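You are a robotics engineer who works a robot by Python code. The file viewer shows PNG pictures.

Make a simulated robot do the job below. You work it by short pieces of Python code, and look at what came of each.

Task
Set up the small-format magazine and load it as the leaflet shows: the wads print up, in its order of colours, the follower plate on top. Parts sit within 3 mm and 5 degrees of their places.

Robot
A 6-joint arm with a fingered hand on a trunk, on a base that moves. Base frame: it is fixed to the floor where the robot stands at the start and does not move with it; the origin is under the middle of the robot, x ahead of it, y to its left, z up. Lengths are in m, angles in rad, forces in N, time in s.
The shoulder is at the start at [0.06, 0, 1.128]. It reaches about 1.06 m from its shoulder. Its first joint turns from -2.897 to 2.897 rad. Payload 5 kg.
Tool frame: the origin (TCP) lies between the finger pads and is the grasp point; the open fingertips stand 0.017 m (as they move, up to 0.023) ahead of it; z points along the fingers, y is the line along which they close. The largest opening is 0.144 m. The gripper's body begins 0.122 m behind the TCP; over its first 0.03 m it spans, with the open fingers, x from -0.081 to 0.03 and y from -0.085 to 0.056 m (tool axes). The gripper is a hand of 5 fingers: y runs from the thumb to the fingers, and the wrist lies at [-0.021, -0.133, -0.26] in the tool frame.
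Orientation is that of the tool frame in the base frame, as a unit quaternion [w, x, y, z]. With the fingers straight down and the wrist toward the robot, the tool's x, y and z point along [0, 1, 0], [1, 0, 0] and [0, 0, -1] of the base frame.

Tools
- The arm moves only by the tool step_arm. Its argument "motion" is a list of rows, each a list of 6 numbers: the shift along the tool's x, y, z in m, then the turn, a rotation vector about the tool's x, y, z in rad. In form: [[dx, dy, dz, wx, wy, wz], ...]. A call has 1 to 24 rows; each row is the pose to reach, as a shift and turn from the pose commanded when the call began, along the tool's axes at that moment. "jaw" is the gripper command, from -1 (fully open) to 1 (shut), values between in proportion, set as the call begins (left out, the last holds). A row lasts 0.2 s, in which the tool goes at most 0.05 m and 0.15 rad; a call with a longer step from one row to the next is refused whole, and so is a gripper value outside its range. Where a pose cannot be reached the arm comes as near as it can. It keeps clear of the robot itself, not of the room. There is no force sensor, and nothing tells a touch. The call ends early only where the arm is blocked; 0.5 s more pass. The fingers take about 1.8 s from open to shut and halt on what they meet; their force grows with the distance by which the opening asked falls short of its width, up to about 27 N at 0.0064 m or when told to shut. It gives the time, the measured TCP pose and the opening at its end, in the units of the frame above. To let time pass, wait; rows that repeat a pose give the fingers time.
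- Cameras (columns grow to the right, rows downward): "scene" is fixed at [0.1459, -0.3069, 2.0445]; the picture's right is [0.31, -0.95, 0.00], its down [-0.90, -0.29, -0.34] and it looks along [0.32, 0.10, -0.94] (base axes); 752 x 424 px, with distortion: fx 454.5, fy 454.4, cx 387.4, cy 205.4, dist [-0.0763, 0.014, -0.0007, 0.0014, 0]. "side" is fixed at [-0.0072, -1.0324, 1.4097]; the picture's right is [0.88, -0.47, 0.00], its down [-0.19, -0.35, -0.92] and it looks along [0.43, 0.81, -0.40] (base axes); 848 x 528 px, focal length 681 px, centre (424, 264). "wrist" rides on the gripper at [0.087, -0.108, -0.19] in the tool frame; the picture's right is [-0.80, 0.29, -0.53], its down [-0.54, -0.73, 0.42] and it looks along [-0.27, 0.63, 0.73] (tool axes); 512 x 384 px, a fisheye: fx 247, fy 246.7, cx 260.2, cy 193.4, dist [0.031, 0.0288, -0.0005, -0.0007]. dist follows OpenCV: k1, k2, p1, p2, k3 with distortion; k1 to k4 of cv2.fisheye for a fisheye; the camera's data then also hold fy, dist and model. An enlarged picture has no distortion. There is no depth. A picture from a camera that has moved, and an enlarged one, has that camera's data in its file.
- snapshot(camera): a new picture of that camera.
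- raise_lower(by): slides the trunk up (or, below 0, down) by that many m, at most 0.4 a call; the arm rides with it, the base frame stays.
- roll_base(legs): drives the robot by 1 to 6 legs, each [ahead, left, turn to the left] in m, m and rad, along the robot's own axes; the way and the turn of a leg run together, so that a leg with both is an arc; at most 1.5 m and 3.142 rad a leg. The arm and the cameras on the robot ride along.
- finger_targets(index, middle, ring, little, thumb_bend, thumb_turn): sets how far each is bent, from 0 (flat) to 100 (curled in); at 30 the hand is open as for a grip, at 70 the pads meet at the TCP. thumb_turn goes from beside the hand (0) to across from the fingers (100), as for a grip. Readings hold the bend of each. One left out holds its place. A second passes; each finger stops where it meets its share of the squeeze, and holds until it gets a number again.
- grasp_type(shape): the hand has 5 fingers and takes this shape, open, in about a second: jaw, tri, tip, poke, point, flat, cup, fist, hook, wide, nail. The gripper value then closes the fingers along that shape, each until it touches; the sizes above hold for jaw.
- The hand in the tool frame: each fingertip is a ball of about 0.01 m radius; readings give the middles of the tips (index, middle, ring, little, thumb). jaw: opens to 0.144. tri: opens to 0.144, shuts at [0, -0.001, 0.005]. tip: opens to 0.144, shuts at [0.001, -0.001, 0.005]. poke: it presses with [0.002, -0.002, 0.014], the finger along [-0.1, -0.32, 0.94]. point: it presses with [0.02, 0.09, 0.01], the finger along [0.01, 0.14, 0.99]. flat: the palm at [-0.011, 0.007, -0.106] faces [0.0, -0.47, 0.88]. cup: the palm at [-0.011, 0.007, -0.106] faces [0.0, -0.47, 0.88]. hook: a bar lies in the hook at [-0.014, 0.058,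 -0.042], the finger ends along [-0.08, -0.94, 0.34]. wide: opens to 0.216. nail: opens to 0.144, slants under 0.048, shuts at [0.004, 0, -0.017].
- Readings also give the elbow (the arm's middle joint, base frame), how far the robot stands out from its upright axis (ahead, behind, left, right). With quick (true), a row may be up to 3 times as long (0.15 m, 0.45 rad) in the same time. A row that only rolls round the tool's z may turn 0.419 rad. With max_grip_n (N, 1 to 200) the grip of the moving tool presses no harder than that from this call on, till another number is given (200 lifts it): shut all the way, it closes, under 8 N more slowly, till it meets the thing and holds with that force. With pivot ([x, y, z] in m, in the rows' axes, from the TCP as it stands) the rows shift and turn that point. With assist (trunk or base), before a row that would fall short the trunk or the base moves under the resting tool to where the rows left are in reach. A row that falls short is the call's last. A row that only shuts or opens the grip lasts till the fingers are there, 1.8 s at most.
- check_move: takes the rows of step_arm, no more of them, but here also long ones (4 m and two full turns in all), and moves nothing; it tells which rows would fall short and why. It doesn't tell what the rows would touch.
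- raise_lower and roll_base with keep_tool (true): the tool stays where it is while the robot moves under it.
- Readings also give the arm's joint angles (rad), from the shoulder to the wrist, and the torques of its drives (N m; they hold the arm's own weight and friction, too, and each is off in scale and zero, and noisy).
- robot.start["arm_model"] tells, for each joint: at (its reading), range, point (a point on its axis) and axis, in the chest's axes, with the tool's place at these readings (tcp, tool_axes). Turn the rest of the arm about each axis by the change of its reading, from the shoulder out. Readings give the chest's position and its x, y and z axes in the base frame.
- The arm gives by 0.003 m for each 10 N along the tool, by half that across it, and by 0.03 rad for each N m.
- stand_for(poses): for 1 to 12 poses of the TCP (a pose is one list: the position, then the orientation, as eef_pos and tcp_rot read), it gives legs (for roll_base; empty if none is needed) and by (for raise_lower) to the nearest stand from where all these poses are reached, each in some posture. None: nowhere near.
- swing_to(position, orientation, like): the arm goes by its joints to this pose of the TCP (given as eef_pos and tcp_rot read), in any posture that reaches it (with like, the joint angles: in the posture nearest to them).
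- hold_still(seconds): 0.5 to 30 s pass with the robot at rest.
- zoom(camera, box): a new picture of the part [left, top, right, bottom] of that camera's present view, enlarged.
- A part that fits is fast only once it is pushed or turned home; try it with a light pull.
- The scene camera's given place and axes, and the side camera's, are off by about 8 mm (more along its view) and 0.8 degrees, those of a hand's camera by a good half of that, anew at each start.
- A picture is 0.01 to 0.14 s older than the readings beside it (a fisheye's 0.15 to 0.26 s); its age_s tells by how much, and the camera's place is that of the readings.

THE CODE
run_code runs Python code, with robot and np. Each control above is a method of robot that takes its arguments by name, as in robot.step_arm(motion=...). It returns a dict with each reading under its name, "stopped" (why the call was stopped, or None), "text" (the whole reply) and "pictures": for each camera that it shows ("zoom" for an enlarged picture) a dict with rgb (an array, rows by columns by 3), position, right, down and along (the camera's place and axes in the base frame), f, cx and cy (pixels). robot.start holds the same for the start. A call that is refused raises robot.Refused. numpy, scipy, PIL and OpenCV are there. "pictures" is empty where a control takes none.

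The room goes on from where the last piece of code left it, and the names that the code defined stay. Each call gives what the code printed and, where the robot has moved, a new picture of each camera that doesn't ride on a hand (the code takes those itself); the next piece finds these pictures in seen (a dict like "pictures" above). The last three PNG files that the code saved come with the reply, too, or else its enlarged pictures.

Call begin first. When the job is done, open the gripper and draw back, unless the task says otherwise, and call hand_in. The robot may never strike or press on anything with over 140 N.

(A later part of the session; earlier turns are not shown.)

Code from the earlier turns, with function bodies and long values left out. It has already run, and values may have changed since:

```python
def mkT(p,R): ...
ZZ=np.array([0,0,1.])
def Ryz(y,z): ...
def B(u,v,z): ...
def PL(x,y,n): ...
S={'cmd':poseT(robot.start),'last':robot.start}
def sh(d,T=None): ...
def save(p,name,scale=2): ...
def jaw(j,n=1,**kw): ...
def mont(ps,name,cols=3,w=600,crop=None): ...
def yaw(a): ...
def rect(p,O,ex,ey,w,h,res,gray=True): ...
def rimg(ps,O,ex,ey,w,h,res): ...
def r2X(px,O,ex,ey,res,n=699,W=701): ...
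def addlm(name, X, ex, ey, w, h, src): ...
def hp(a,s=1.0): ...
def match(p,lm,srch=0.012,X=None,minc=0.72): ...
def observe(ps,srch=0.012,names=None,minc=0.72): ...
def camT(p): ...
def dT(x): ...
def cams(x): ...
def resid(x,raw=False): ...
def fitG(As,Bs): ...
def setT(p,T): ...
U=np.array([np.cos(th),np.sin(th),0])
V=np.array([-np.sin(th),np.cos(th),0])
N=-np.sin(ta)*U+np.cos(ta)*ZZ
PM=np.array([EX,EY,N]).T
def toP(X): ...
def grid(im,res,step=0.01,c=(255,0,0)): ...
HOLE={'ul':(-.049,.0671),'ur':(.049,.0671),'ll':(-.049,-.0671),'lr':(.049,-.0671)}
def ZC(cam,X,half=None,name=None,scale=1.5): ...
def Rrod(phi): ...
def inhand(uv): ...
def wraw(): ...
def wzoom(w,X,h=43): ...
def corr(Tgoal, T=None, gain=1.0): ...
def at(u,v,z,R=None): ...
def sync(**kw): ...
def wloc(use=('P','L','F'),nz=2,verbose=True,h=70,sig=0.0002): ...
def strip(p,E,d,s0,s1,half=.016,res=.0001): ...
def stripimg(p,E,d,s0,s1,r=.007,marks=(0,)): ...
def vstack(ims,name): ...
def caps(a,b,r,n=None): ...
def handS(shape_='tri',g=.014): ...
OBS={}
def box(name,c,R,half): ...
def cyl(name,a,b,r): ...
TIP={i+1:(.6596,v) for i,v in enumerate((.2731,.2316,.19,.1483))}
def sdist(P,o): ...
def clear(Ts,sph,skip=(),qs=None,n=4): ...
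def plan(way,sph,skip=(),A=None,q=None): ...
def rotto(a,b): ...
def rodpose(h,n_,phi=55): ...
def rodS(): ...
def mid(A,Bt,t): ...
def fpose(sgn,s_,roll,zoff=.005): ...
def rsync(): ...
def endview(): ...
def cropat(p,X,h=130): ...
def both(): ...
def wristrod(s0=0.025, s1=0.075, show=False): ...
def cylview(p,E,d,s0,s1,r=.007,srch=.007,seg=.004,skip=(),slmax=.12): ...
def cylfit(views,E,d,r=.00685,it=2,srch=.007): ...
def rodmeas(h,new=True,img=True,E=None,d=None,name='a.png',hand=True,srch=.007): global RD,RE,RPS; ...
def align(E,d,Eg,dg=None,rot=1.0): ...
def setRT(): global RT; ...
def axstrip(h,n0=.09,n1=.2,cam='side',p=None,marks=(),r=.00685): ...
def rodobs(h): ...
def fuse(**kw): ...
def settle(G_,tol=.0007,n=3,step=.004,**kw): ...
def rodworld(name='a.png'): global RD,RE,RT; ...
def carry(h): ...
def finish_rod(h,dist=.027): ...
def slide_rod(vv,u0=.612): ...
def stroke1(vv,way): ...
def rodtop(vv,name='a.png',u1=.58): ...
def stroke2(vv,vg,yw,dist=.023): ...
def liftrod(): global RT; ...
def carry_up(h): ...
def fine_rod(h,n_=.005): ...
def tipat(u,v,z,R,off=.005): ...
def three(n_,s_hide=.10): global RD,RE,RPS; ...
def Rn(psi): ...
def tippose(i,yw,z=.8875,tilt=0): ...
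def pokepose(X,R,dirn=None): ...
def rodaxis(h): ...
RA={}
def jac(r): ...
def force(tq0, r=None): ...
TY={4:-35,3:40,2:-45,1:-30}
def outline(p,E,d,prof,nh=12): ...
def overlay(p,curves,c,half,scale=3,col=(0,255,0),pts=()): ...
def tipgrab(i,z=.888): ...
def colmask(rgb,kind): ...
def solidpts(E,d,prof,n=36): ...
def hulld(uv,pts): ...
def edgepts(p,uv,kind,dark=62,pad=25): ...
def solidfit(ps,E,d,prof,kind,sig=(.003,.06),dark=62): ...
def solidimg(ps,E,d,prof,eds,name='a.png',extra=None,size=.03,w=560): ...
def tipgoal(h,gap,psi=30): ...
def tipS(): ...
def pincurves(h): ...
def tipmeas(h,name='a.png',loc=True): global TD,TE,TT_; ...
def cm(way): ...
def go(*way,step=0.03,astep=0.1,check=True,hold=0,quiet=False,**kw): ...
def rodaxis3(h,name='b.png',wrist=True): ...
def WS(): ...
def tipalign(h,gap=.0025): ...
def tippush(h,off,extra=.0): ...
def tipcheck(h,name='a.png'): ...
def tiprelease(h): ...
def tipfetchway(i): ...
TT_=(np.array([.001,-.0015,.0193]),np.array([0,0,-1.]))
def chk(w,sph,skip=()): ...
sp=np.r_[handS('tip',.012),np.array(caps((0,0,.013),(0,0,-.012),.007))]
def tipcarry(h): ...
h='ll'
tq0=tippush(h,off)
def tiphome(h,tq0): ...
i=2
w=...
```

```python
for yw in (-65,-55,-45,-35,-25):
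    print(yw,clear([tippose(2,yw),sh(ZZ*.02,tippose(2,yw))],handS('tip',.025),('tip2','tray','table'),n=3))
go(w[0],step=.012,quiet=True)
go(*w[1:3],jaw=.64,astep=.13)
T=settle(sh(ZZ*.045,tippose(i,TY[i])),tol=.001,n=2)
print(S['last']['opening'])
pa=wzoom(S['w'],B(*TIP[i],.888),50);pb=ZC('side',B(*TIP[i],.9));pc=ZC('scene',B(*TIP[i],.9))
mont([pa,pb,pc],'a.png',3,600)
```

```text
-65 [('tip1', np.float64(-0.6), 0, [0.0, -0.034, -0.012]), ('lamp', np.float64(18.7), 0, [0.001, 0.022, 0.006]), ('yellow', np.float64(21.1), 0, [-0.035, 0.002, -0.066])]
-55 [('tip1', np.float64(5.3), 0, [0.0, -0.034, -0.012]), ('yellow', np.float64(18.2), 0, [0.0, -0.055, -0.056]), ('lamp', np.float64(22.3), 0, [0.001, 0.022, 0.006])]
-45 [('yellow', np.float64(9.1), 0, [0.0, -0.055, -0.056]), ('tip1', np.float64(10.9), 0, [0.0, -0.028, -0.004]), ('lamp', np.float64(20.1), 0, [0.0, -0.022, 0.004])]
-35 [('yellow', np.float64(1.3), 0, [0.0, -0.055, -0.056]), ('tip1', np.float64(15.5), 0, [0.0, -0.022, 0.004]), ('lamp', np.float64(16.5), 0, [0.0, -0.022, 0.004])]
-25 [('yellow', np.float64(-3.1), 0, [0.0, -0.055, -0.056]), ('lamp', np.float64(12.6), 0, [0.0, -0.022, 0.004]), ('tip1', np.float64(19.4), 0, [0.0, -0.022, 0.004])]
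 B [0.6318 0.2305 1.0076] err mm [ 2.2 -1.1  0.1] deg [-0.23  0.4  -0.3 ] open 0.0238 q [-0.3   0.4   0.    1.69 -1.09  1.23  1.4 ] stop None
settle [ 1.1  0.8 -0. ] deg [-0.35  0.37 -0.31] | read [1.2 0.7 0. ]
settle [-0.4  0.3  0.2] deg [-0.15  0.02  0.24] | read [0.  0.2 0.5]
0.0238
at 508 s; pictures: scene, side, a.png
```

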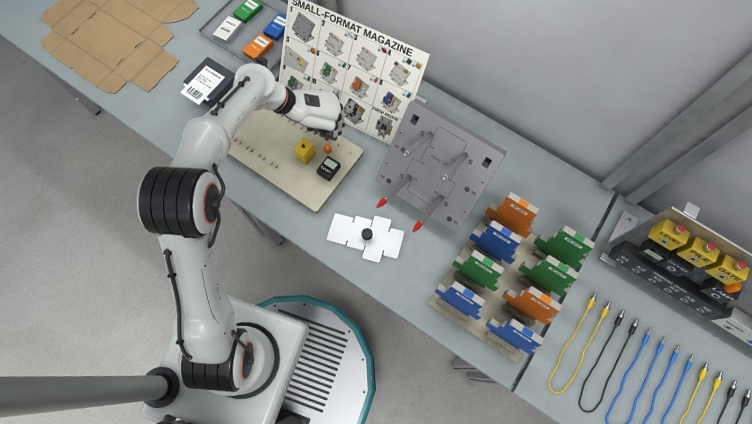

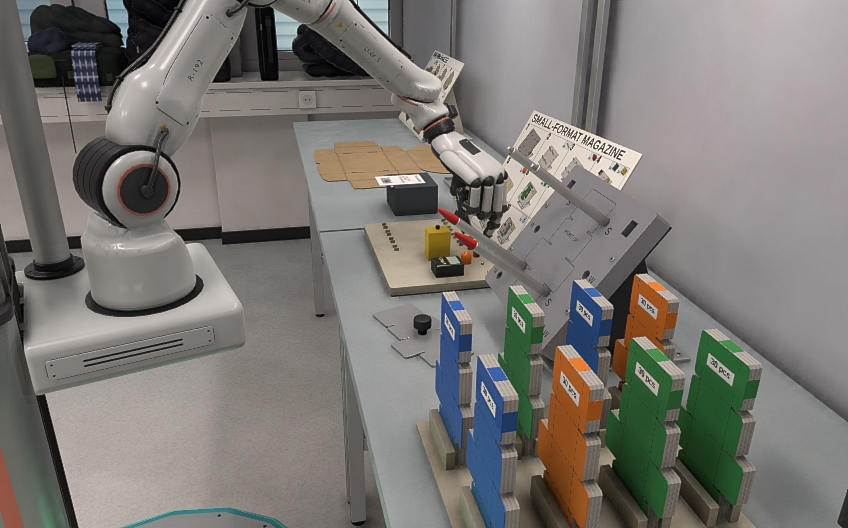

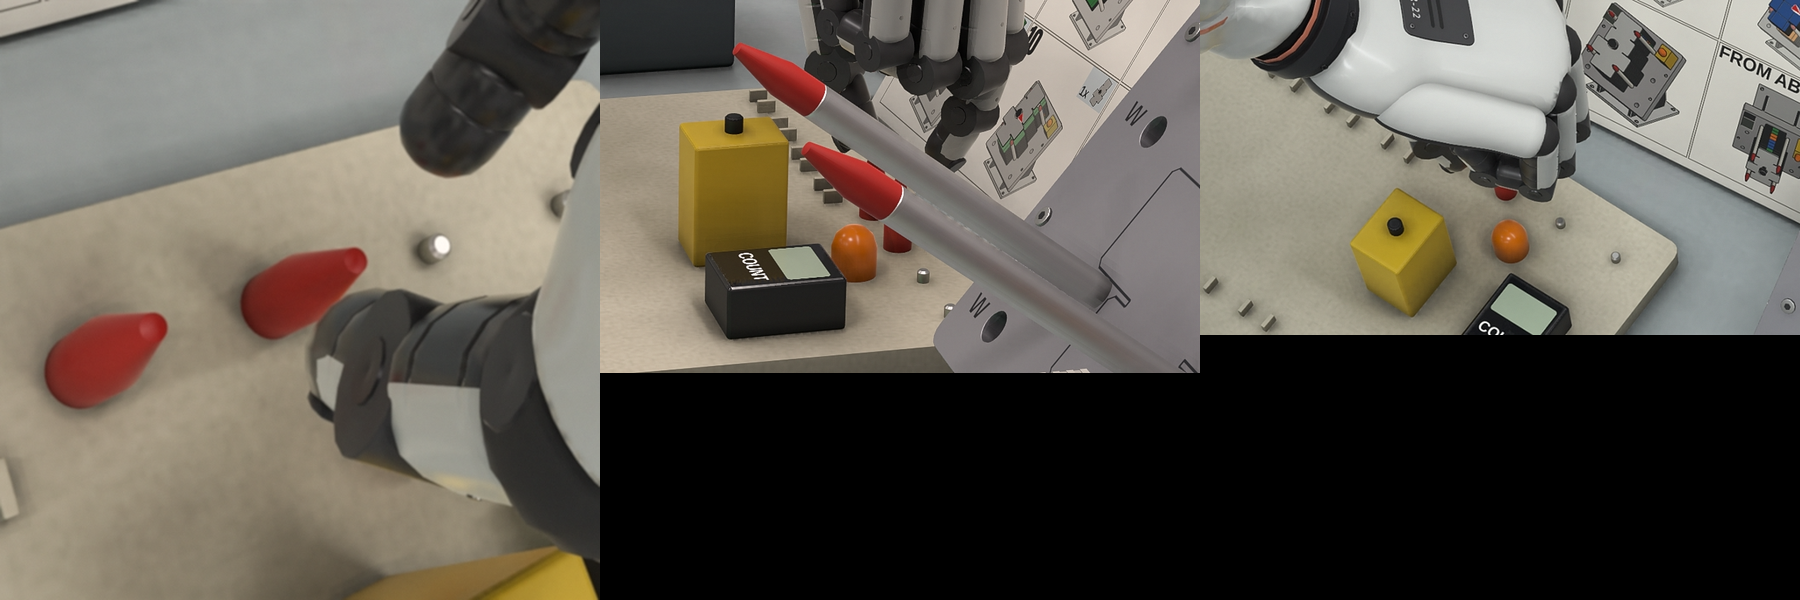

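```python
tipgrab(2);OBS.pop('tip2',None)
TT_=(np.array([.0015,-.002,.0197]),np.array([0,0,-1.]))
h='ul'
chk(tipcarry(h),sp,('tray',))
```

```text
settle [-0.1 -0.4 -0.5] deg [ 0.18  0.01 -0.07] | read [-0.4 -0.6 -1.1]
0.0062 [0.0024, 0.013, 0.0072] [-0.0003, -0.0183, 0.0045]
 B [0.6588 0.2295 0.9042] err mm [-0.4 -1.1  0.2] deg [ 0.26  0.02 -0.05] open 0.0059 q [-0.26  0.6   0.    1.67 -1.12  1.04  1.6 ] stop None
0.0059 [0.0016, 0.0137, 0.0069] [-0.0003, -0.0183, 0.0045]
reach True 56 56 [ 0.24 -0.19  0.    2.   -0.7   1.21  2.6 ] min|q6| 1.06 max|q6| 2.15 min q4 1.65
    ('Rul', np.float64(7.4), 55, [0.0, 0.0, 0.013])
    ('yellow', np.float64(17.4), 0, [0.0, -0.04, -0.028])
    ('tip1', np.float64(18.5), 0, [0.0, -0.016, 0.004])
    ('lamp', np.float64(25.4), 0, [0.0, 0.0, 0.013])
q2min -0.23 q7 1.29 2.67
at 517 s; pictures: scene, side, a.png
```

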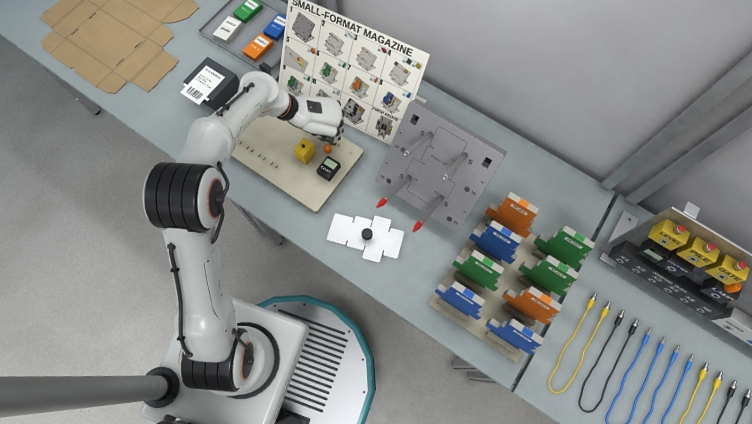

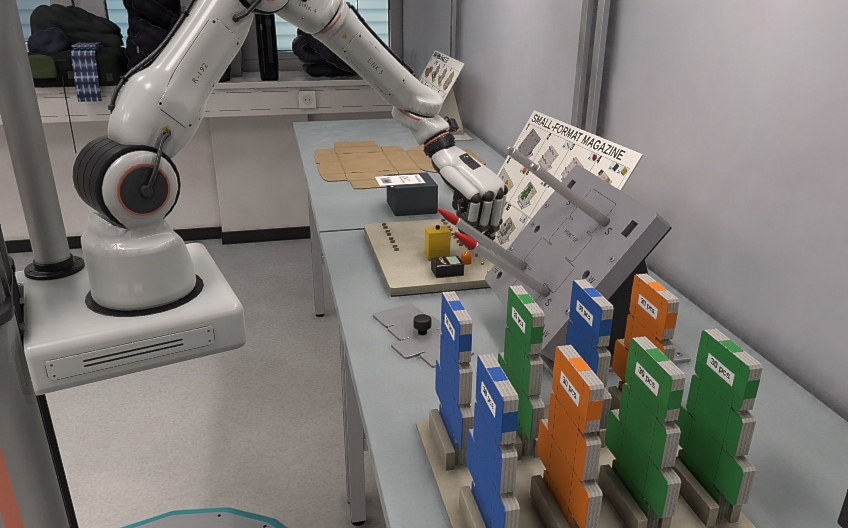

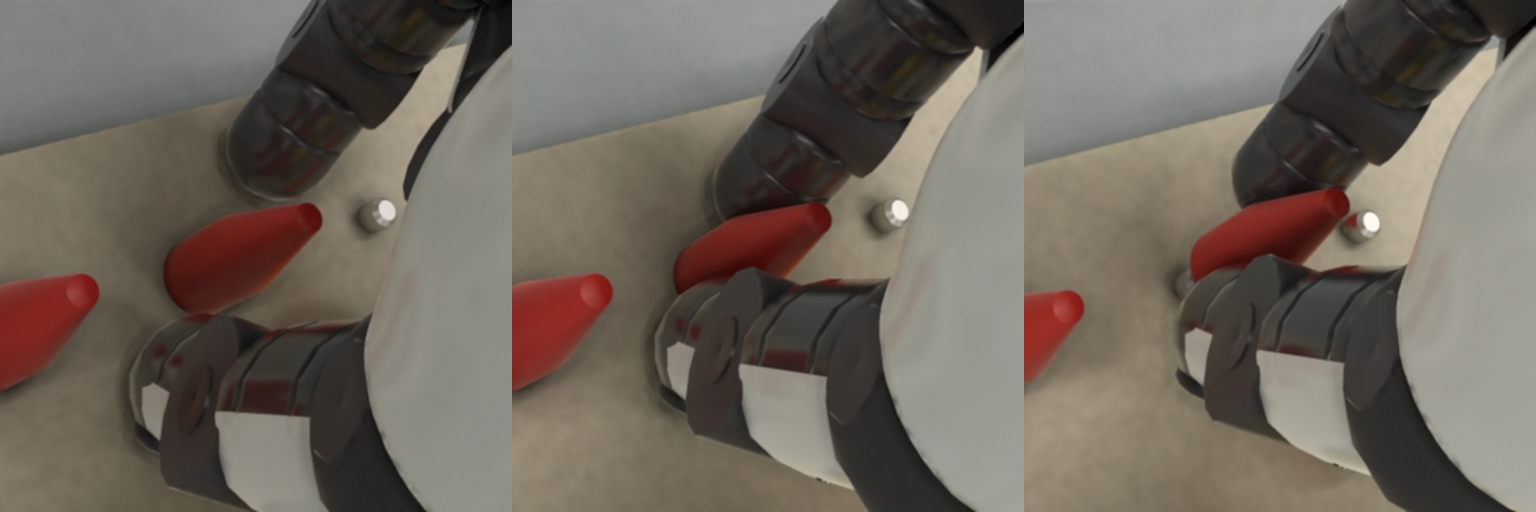

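```python
w=tipcarry(h);go(*w[:-1],astep=.12);go(w[-1],step=.008,hold=1)
off=tipmeas(h);rodaxis3(h)
```

```text
B [ 0.5679 -0.0555  1.1939] err mm [-1.4 -2.9 -0. ] deg [ 0.02 -0.13  0.05] open 0.0049 q [ 0.24 -0.23  0.    2.01 -0.7   1.25  2.57] stop None
 B [ 0.5814 -0.0531  1.1822] err mm [-2.3 -0.5 -0.8] deg [ 0.02 -0.13  0.05] open 0.0049 q [ 0.24 -0.19  0.    2.   -0.7   1.21  2.6 ] stop None
tip base: gap to pin end 12.6 mm off [ 1.68 -2.18] tilt [ 3.  -2.1] in tool [ 0.0017 -0.0015  0.0203] [ 0.028  0.057 -0.998] [91, 106]
ul axis at plate [ 0.07 -0.3 ] at end [ 0.6  -2.69] [ 0.02  0.05 -0.03  0.01 -0.02 -0.04]
at 526 s; pictures: scene, side, a.png, b.png
```

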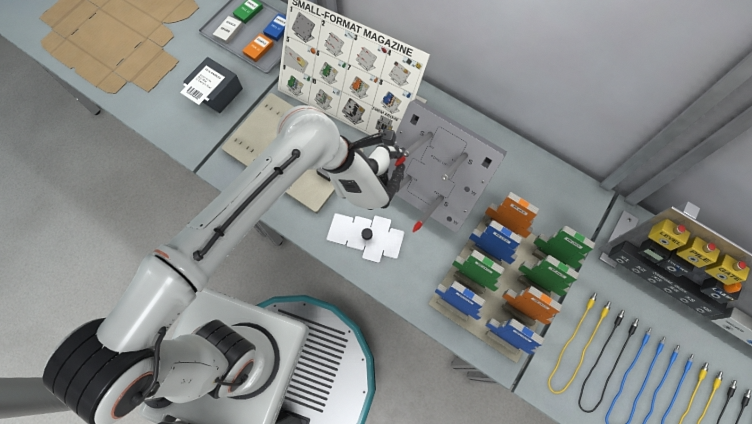

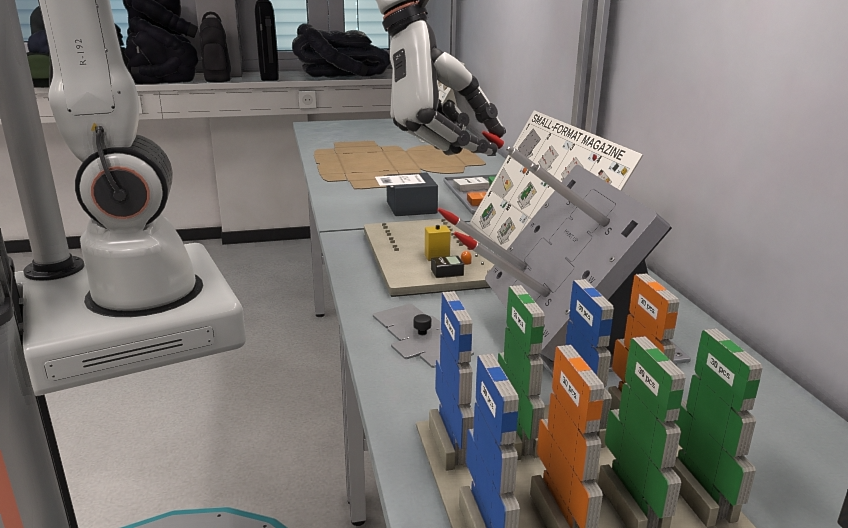

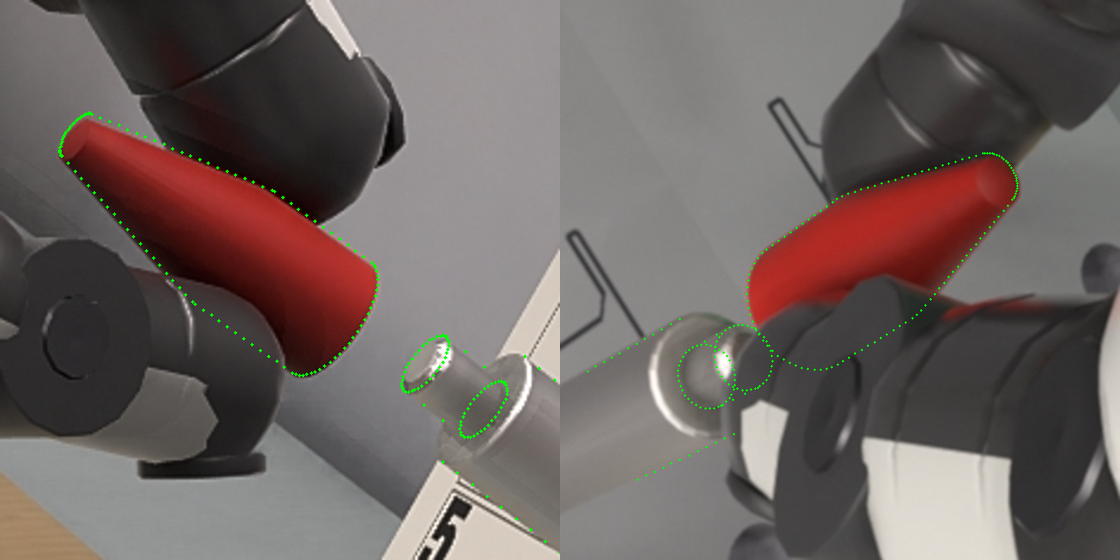

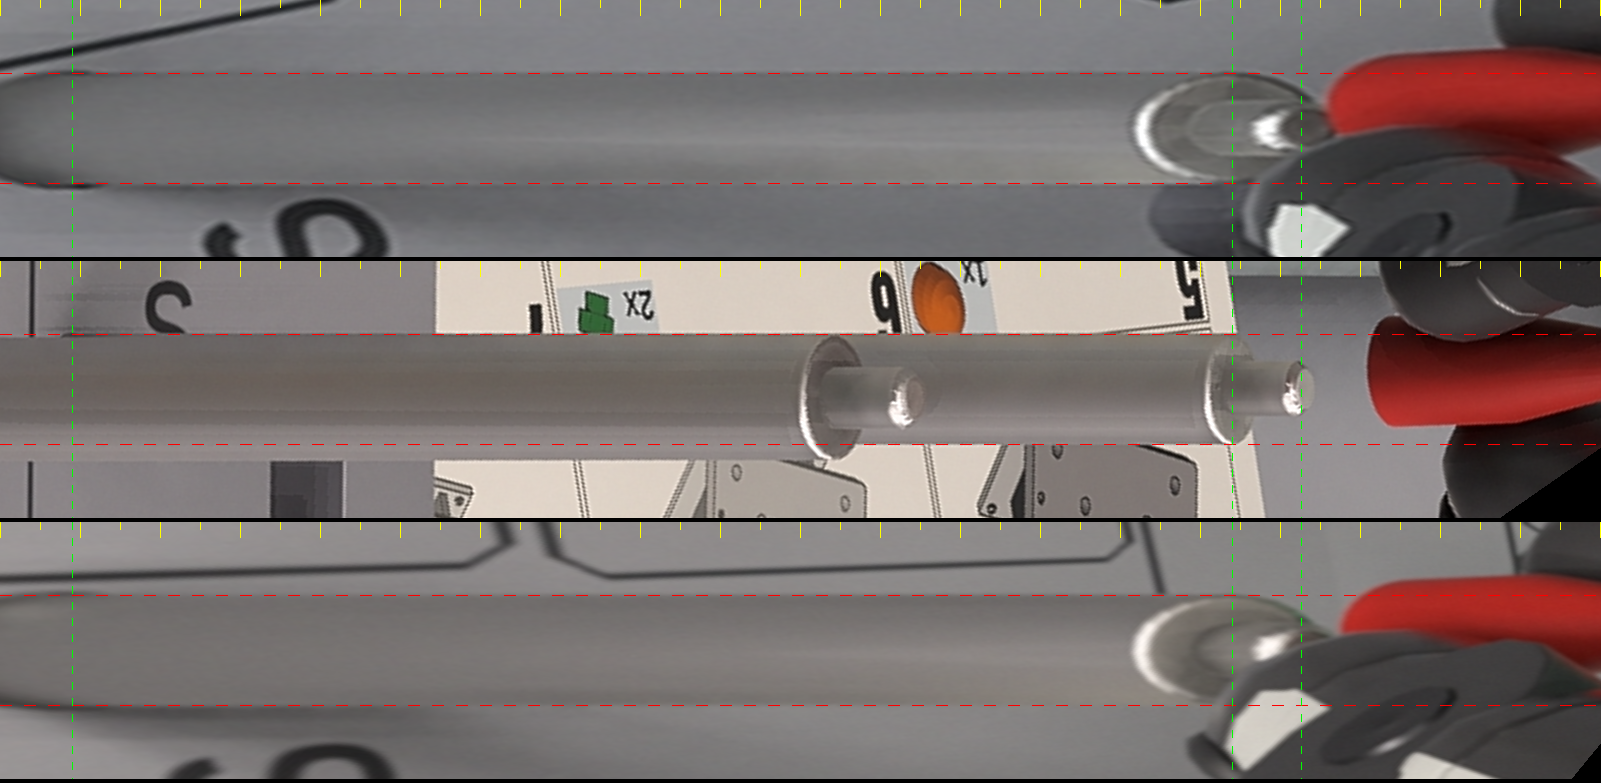

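```python
off=tipalign(h);tq0=tippush(h,off)
```

```text
tip base: gap to pin end 2.1 mm off [-0.82  1.03] tilt [ 1.2 -1.3] in tool [ 0.0018 -0.0017  0.0202] [ 0.024  0.066 -0.998] [94, 87]
tip base: gap to pin end 1.8 mm off [ 0.38 -0.6 ] tilt [ 0.1 -0.1] in tool [ 0.0018 -0.0016  0.0203] [ 0.025  0.062 -0.998] [91, 107]
tip base: gap to pin end 2.8 mm off [0.06 0.63] tilt [ 0.2 -0.4] in tool [ 0.0018 -0.0017  0.0202] [ 0.024  0.068 -0.997] [86, 113]
tip base: gap to pin end 2.3 mm off [ 0.04 -0.34] tilt [-0.   0.2] in tool [ 0.0018 -0.0017  0.0201] [ 0.025  0.064 -0.998] [90, 115]
F [-0.3  0.  -1.2]
tip base: gap to pin end -1.4 mm off [-0.35  0.  ] tilt [-2.1 -0.5] in tool [ 0.0025 -0.0023  0.0198] [-0.012  0.056 -0.998] [90, 124]
at 533 s; pictures: scene, side, a.png, b.png
```

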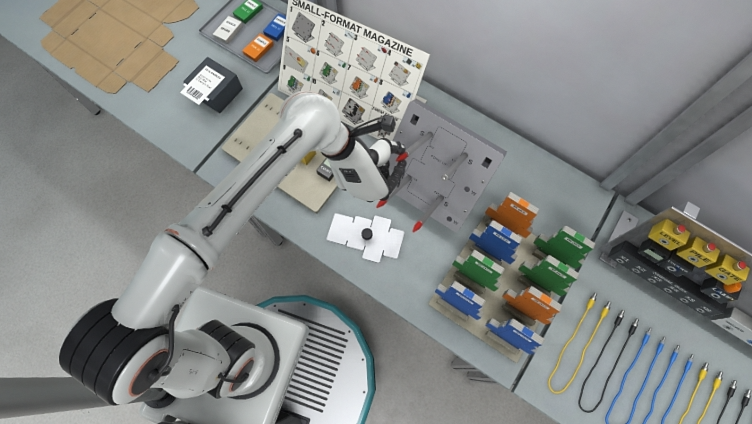

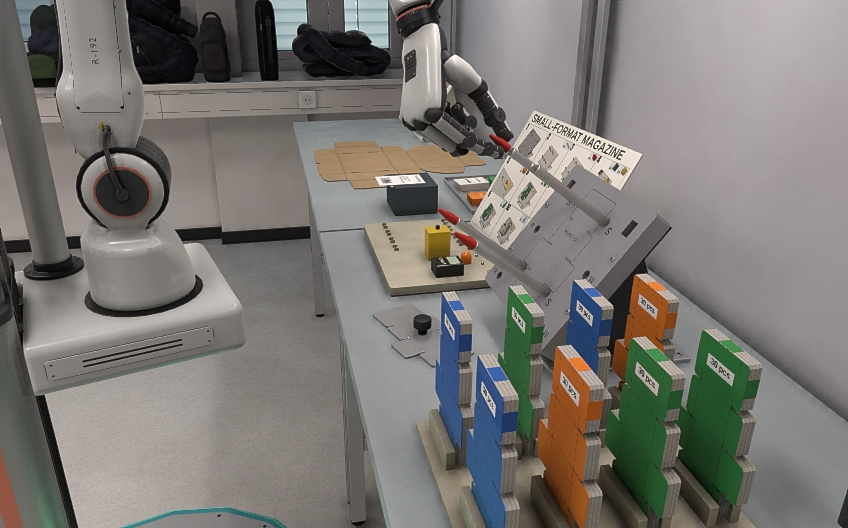

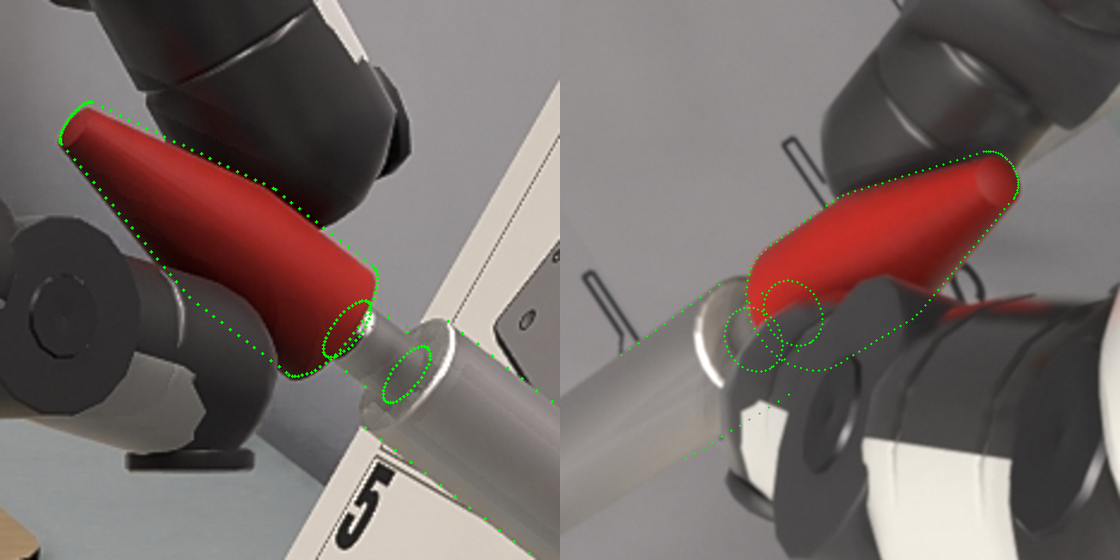

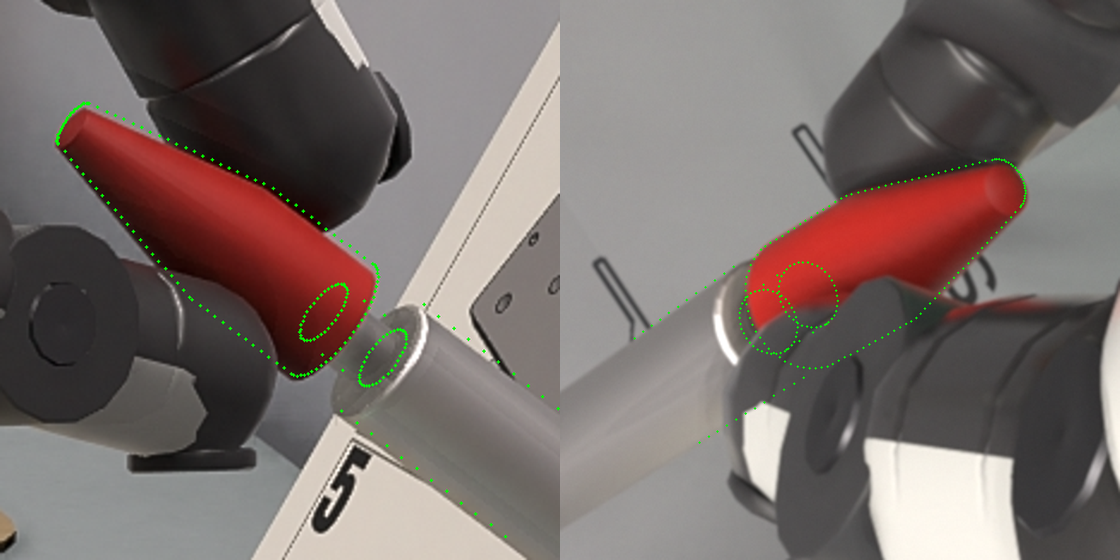

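```python
tiphome(h,tq0)
```

```text
F [-0.7  0.3 -4.1] 0.0077
tip base: gap to pin end -3.0 mm off [0.2  0.33] tilt [-2.3 -0.4] in tool [ 0.003  -0.002   0.0186] [-0.013  0.053 -0.999] [84, 89]
F [ 0.2  1.1 -5.7] 0.008
tip base: gap to pin end -4.6 mm off [0.14 0.54] tilt [-2.  -0.3] in tool [ 0.003  -0.0017  0.0184] [-0.008  0.054 -0.998] [85, 88]
F [-0.3  0.5 -6.9] 0.0079
tip base: gap to pin end -8.1 mm off [ 0.32 -0.13] tilt [-0.4  0.7] in tool [ 0.0025 -0.0016  0.0182] [ 0.027  0.052 -0.998] [83, 91]
at 539 s; pictures: scene, side, b.png
```

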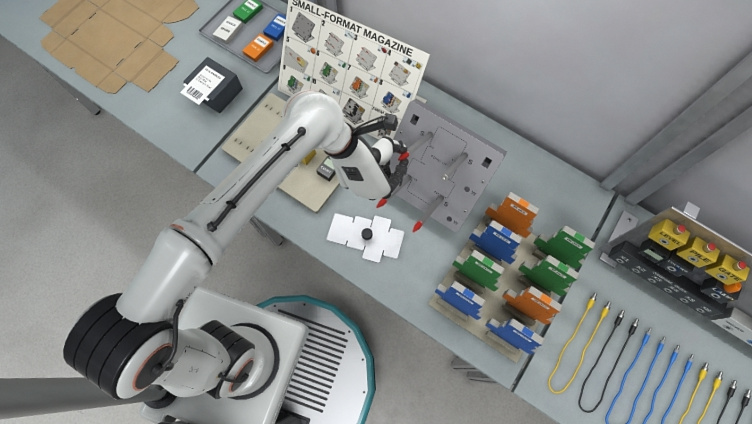

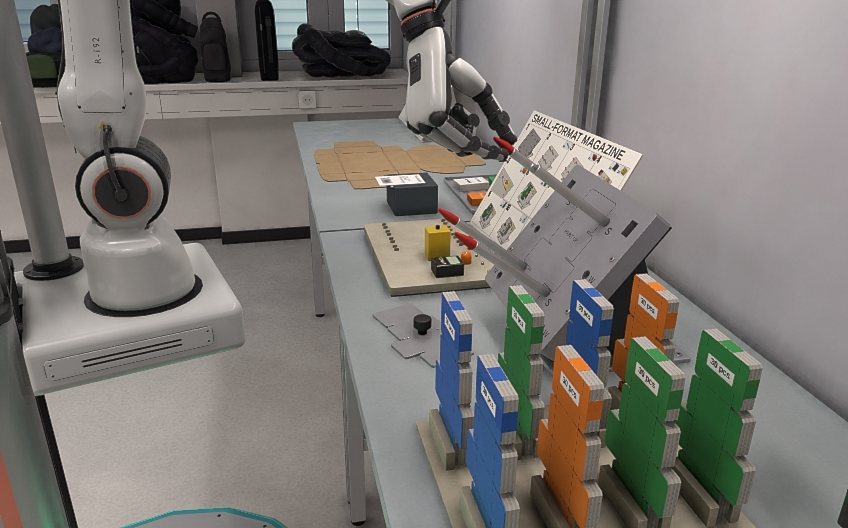

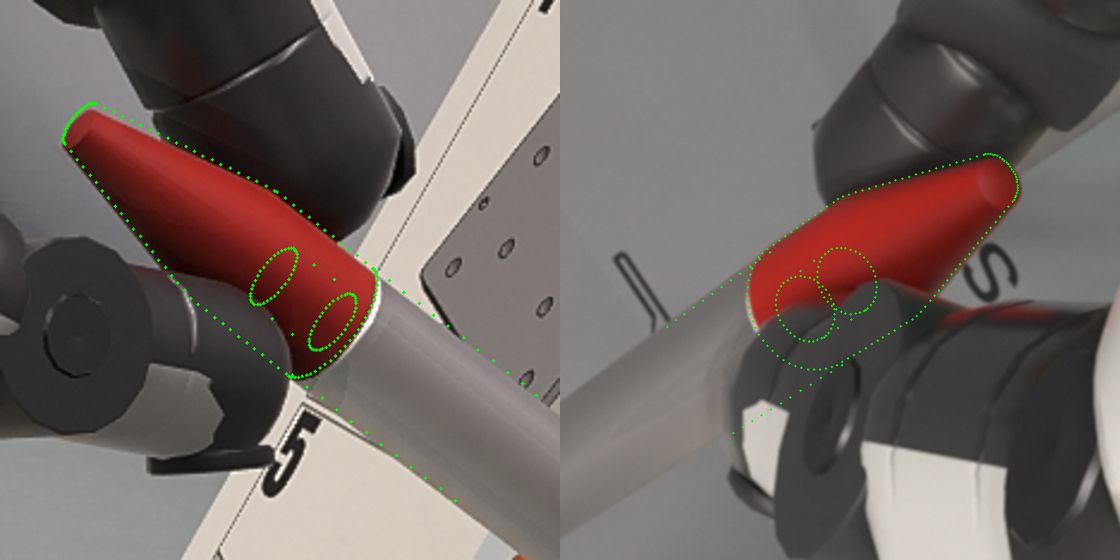

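```python
def tipfinish(h,tq0):
    d0=RA[h][1]
    go(sh(-d0*.002),step=.001,hold=1,quiet=True);print('F',(force(tq0)@PM).round(1));tipmeas(h,'b.png')
    go(sh(d0*.003),step=.0015,quiet=True)
    jaw(.6,2);go(sh(d0*.035),step=.008,quiet=True);go(sh(d0*.015),step=.015,hold=1,quiet=True)
    cyl('T'+h,PL(HOLE[h][0],HOLE[h][1]-.003,.15),PL(HOLE[h][0],HOLE[h][1]-.004,.176),.007)
    tipcheck(h)
tipfinish(h,tq0)
i=1
for yw in (-45,-35,-25,-15):
    print(yw,clear([tippose(1,yw),sh(ZZ*.02,tippose(1,yw))],handS('tip',.025),('tip1','tray','table'),n=3))
w=[mkT(B(.52,.10,1.18),yaw(-90)@Ryz(U,-ZZ)), sh(ZZ*.12-U*.03,tippose(i,TY[i])), sh(ZZ*.045,tippose(i,TY[i])),tippose(i,TY[i])]
chk(w,handS('tip',.028),skip=('tip1','tray'))
```

```text
F [  0.   -0.  -10.3]
tip base: gap to pin end -8.2 mm off [0.36 0.25] tilt [0.2 0.6] in tool [ 0.0024 -0.0015  0.0177] [ 0.035  0.058 -0.998] [79, 108]
ul axis at plate [0.48 0.62] at end [ 0.37 -2.9 ] [-0.  0.  0. -0.]
ul tip base above shoulder 0.27 mm off [0.21 0.11] tilt [0.3 0.7]
-45 [('yellow', np.float64(16.4), 0, [-0.059, 0.012, -0.066]), ('lamp', np.float64(40.3), 0, [-0.038, 0.03, -0.053]), ('leaflet', np.float64(51.5), 0, [0.001, 0.022, 0.006])]
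-35 [('yellow', np.float64(25.3), 0, [-0.059, 0.012, -0.066]), ('lamp', np.float64(43.2), 0, [-0.037, 0.021, -0.054]), ('leaflet', np.float64(49.1), 0, [0.001, 0.022, 0.006])]
-25 [('yellow', np.float64(22.7), 0, [0.0, -0.049, -0.037]), ('lamp', np.float64(45.3), 0, [-0.036, 0.012, -0.054]), ('leaflet', np.float64(47.2), 0, [0.001, 0.022, 0.006])]
-15 [('yellow', np.float64(13.9), 0, [0.0, -0.052, -0.047]), ('leaflet', np.float64(45.9), 0, [0.001, 0.022, 0.006]), ('lamp', np.float64(48.0), 0, [-0.036, 0.012, -0.054])]
reach True 50 50 [-0.3   0.61  0.    1.7  -1.15  0.85  1.55] min|q6| 0.85 max|q6| 2.08 min q4 1.64
    ('Tul', np.float64(19.4), 0, [0.001, 0.024, 0.006])
    ('table', np.float64(20.0), 49, [0.001, 0.024, 0.006])
    ('yellow', np.float64(26.7), 48, [0.0, -0.047, -0.028])
    ('Rul', np.float64(41.6), 0, [0.001, 0.024, 0.006])
q2min -0.19 q7 1.3 2.55
at 545 s; pictures: scene, side, b.png, a.png
```

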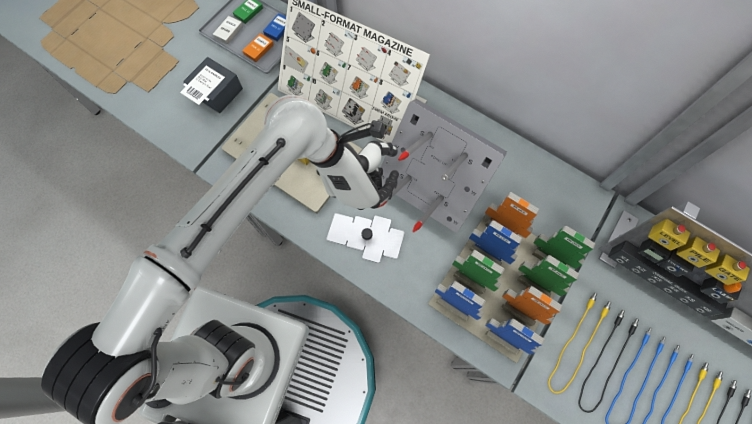

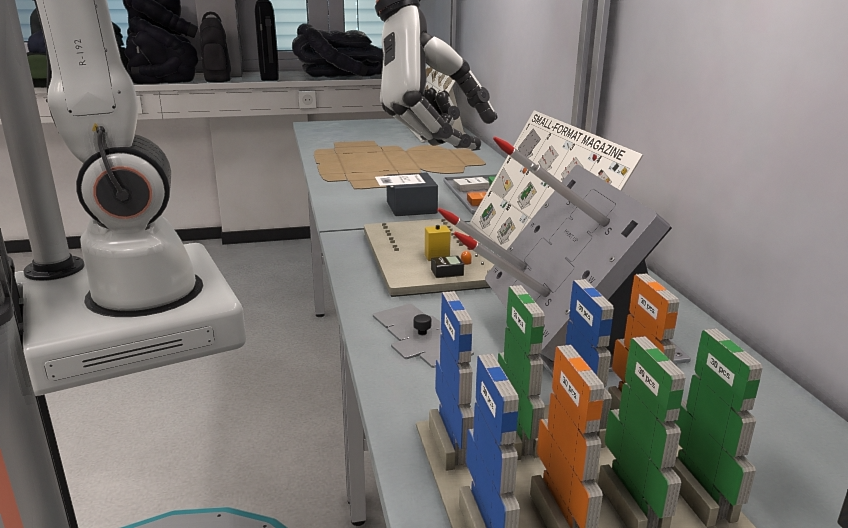

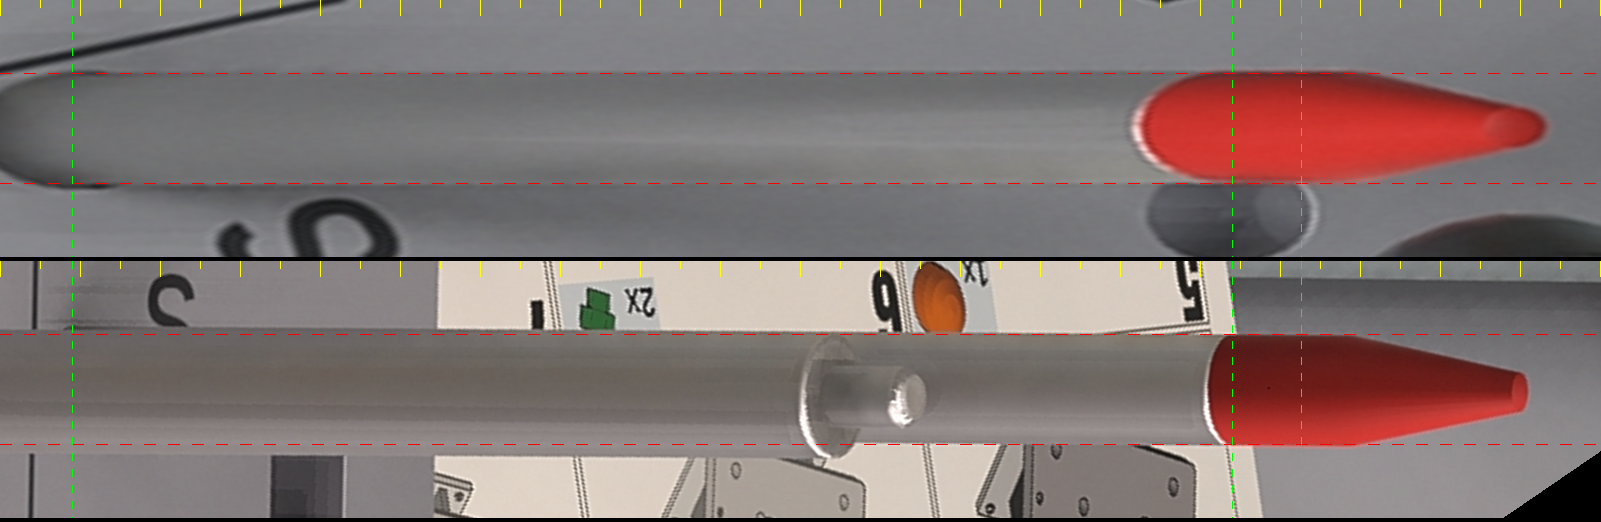

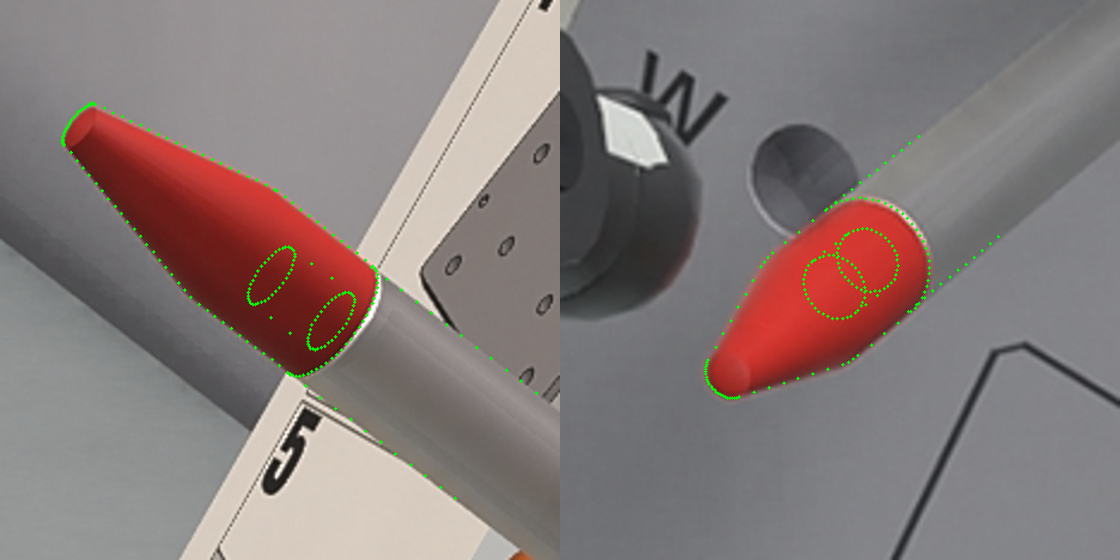

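```python
go(*w[:3],jaw=.64,astep=.13)
T=settle(sh(ZZ*.045,tippose(i,TY[i])),tol=.001,n=2)
print(S['last']['opening'])
pa=wzoom(S['w'],B(*TIP[i],.888),50);save(pa,'b.png',1)
tipgrab(1);OBS.pop('tip1',None)
TT_=(np.array([.0015,-.002,.0197]),np.array([0,0,-1.]))
h='ur'
def tipcarry(h):
    G1=tipgoal(h,.03);C=S['cmd'];Rm=yaw(-90)@Ryz(U,-ZZ)
    return [sh(ZZ*.06),mkT(B(.58,.16,1.05),C[:3,:3]),mkT(B(.50,.10,1.22),Rm),sh(V*.1+N*.045,G1),sh(N*.045,G1),G1,tipgoal(h,.012)]
chk(tipcarry(h),sp,('tray',))
```

```text
B [0.6595 0.2713 0.9327] err mm [-0.1 -1.8  0.2] deg [ 0.23 -0.11 -0.08] open 0.0246 q [-0.3   0.53  0.    1.7  -1.1   0.91  1.44] stop None
settle [-0.2 -1.2  0.5] deg [ 0.25 -0.1  -0.07] | read [-0.2 -1.8  0.2]
settle [-0.3 -0.7  0.5] deg [-0.51  0.07 -0.07] | read [-0.3 -1.4  0.2]
0.0246
settle [-0.7  0.  -0.6] deg [ 0.1  -0.   -0.08] | read [-0.7 -0.8 -0.9]
0.0089 [0.0007, 0.0132, 0.0057] [-0.0003, -0.0167, 0.0037]
 B [0.6609 0.2711 0.9037] err mm [ 1.3 -0.9 -0.3] deg [ 0.    0.   -0.08] open 0.0088 q [-0.3   0.58  0.    1.7  -1.13  0.87  1.51] stop None
0.0088 [0.0007, 0.0132, 0.0057] [-0.0003, -0.0167, 0.0037]
reach True 68 68 [ 0.49 -0.17  0.    1.98 -0.57  1.1   2.36] min|q6| 0.89 max|q6| 2.21 min q4 1.61
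    ('Rur', np.float64(7.4), 67, [0.0, 0.0, 0.013])
    ('yellow', np.float64(26.7), 0, [0.0, -0.04, -0.028])
    ('Tul', np.float64(45.3), 55, [0.0, 0.0, 0.013])
    ('table', np.float64(49.0), 0, [0.0, 0.0, 0.013])
q2min -0.35 q7 1.19 2.53
at 561 s; pictures: scene, side, b.png, a.png
```

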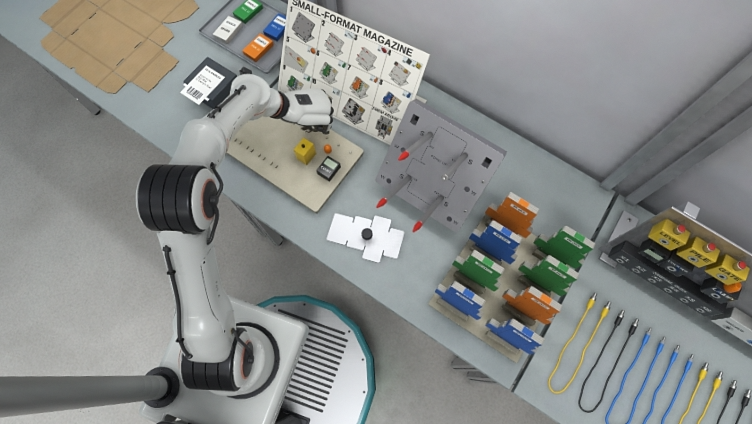

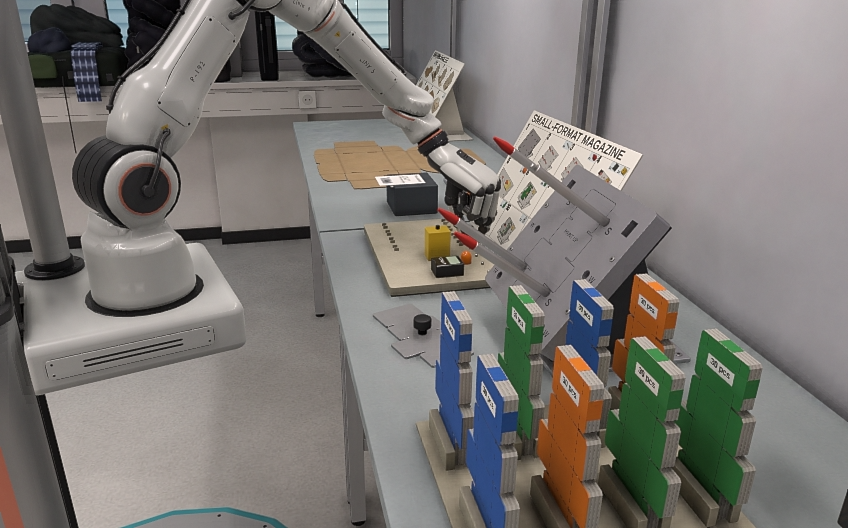

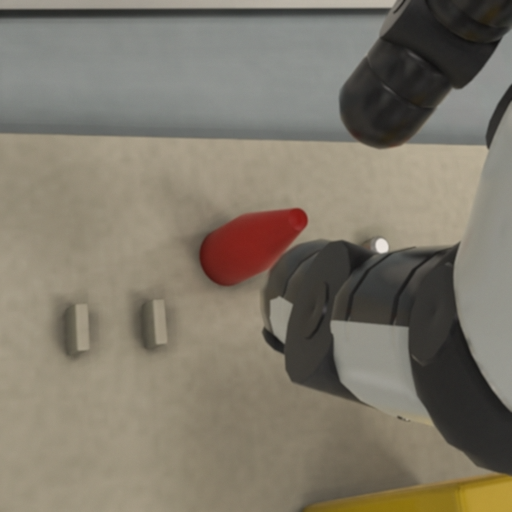

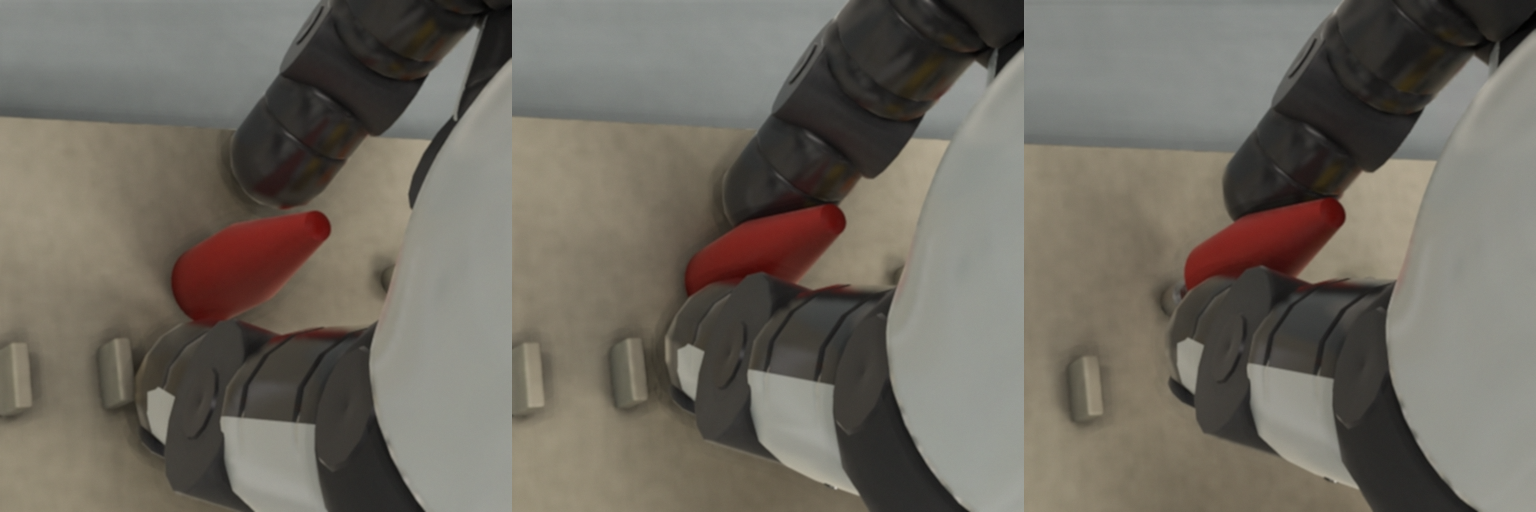

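```python
w=tipcarry(h);go(*w[:-1],astep=.12);go(w[-1],step=.008,hold=1)
off=tipmeas(h);rodaxis3(h)
```

```text
B [ 0.5698 -0.1507  1.1907] err mm [ 1.  -0.4 -2.4] deg [ 0.17 -0.06  0.21] open 0.007 q [ 0.5  -0.2   0.    1.99 -0.57  1.13  2.33] stop None
 B [ 0.5855 -0.1498  1.1804] err mm [ 2.3  0.5 -1.9] deg [0.21 0.04 0.23] open 0.0046 q [ 0.49 -0.16  0.    1.98 -0.57  1.1   2.36] stop None
tip base: gap to pin end 8.8 mm off [ 0.58 -2.03] tilt [ 3.3 -2.4] in tool [ 0.0015 -0.0006  0.0201] [ 0.024  0.065 -0.998] [200, 83]
ur axis at plate [-0.03 -0.28] at end [ 0.34 -3.19] [-0.05  0.01  0.   -0.    0.05 -0.01]
at 572 s; pictures: scene, side, a.png, b.png
```

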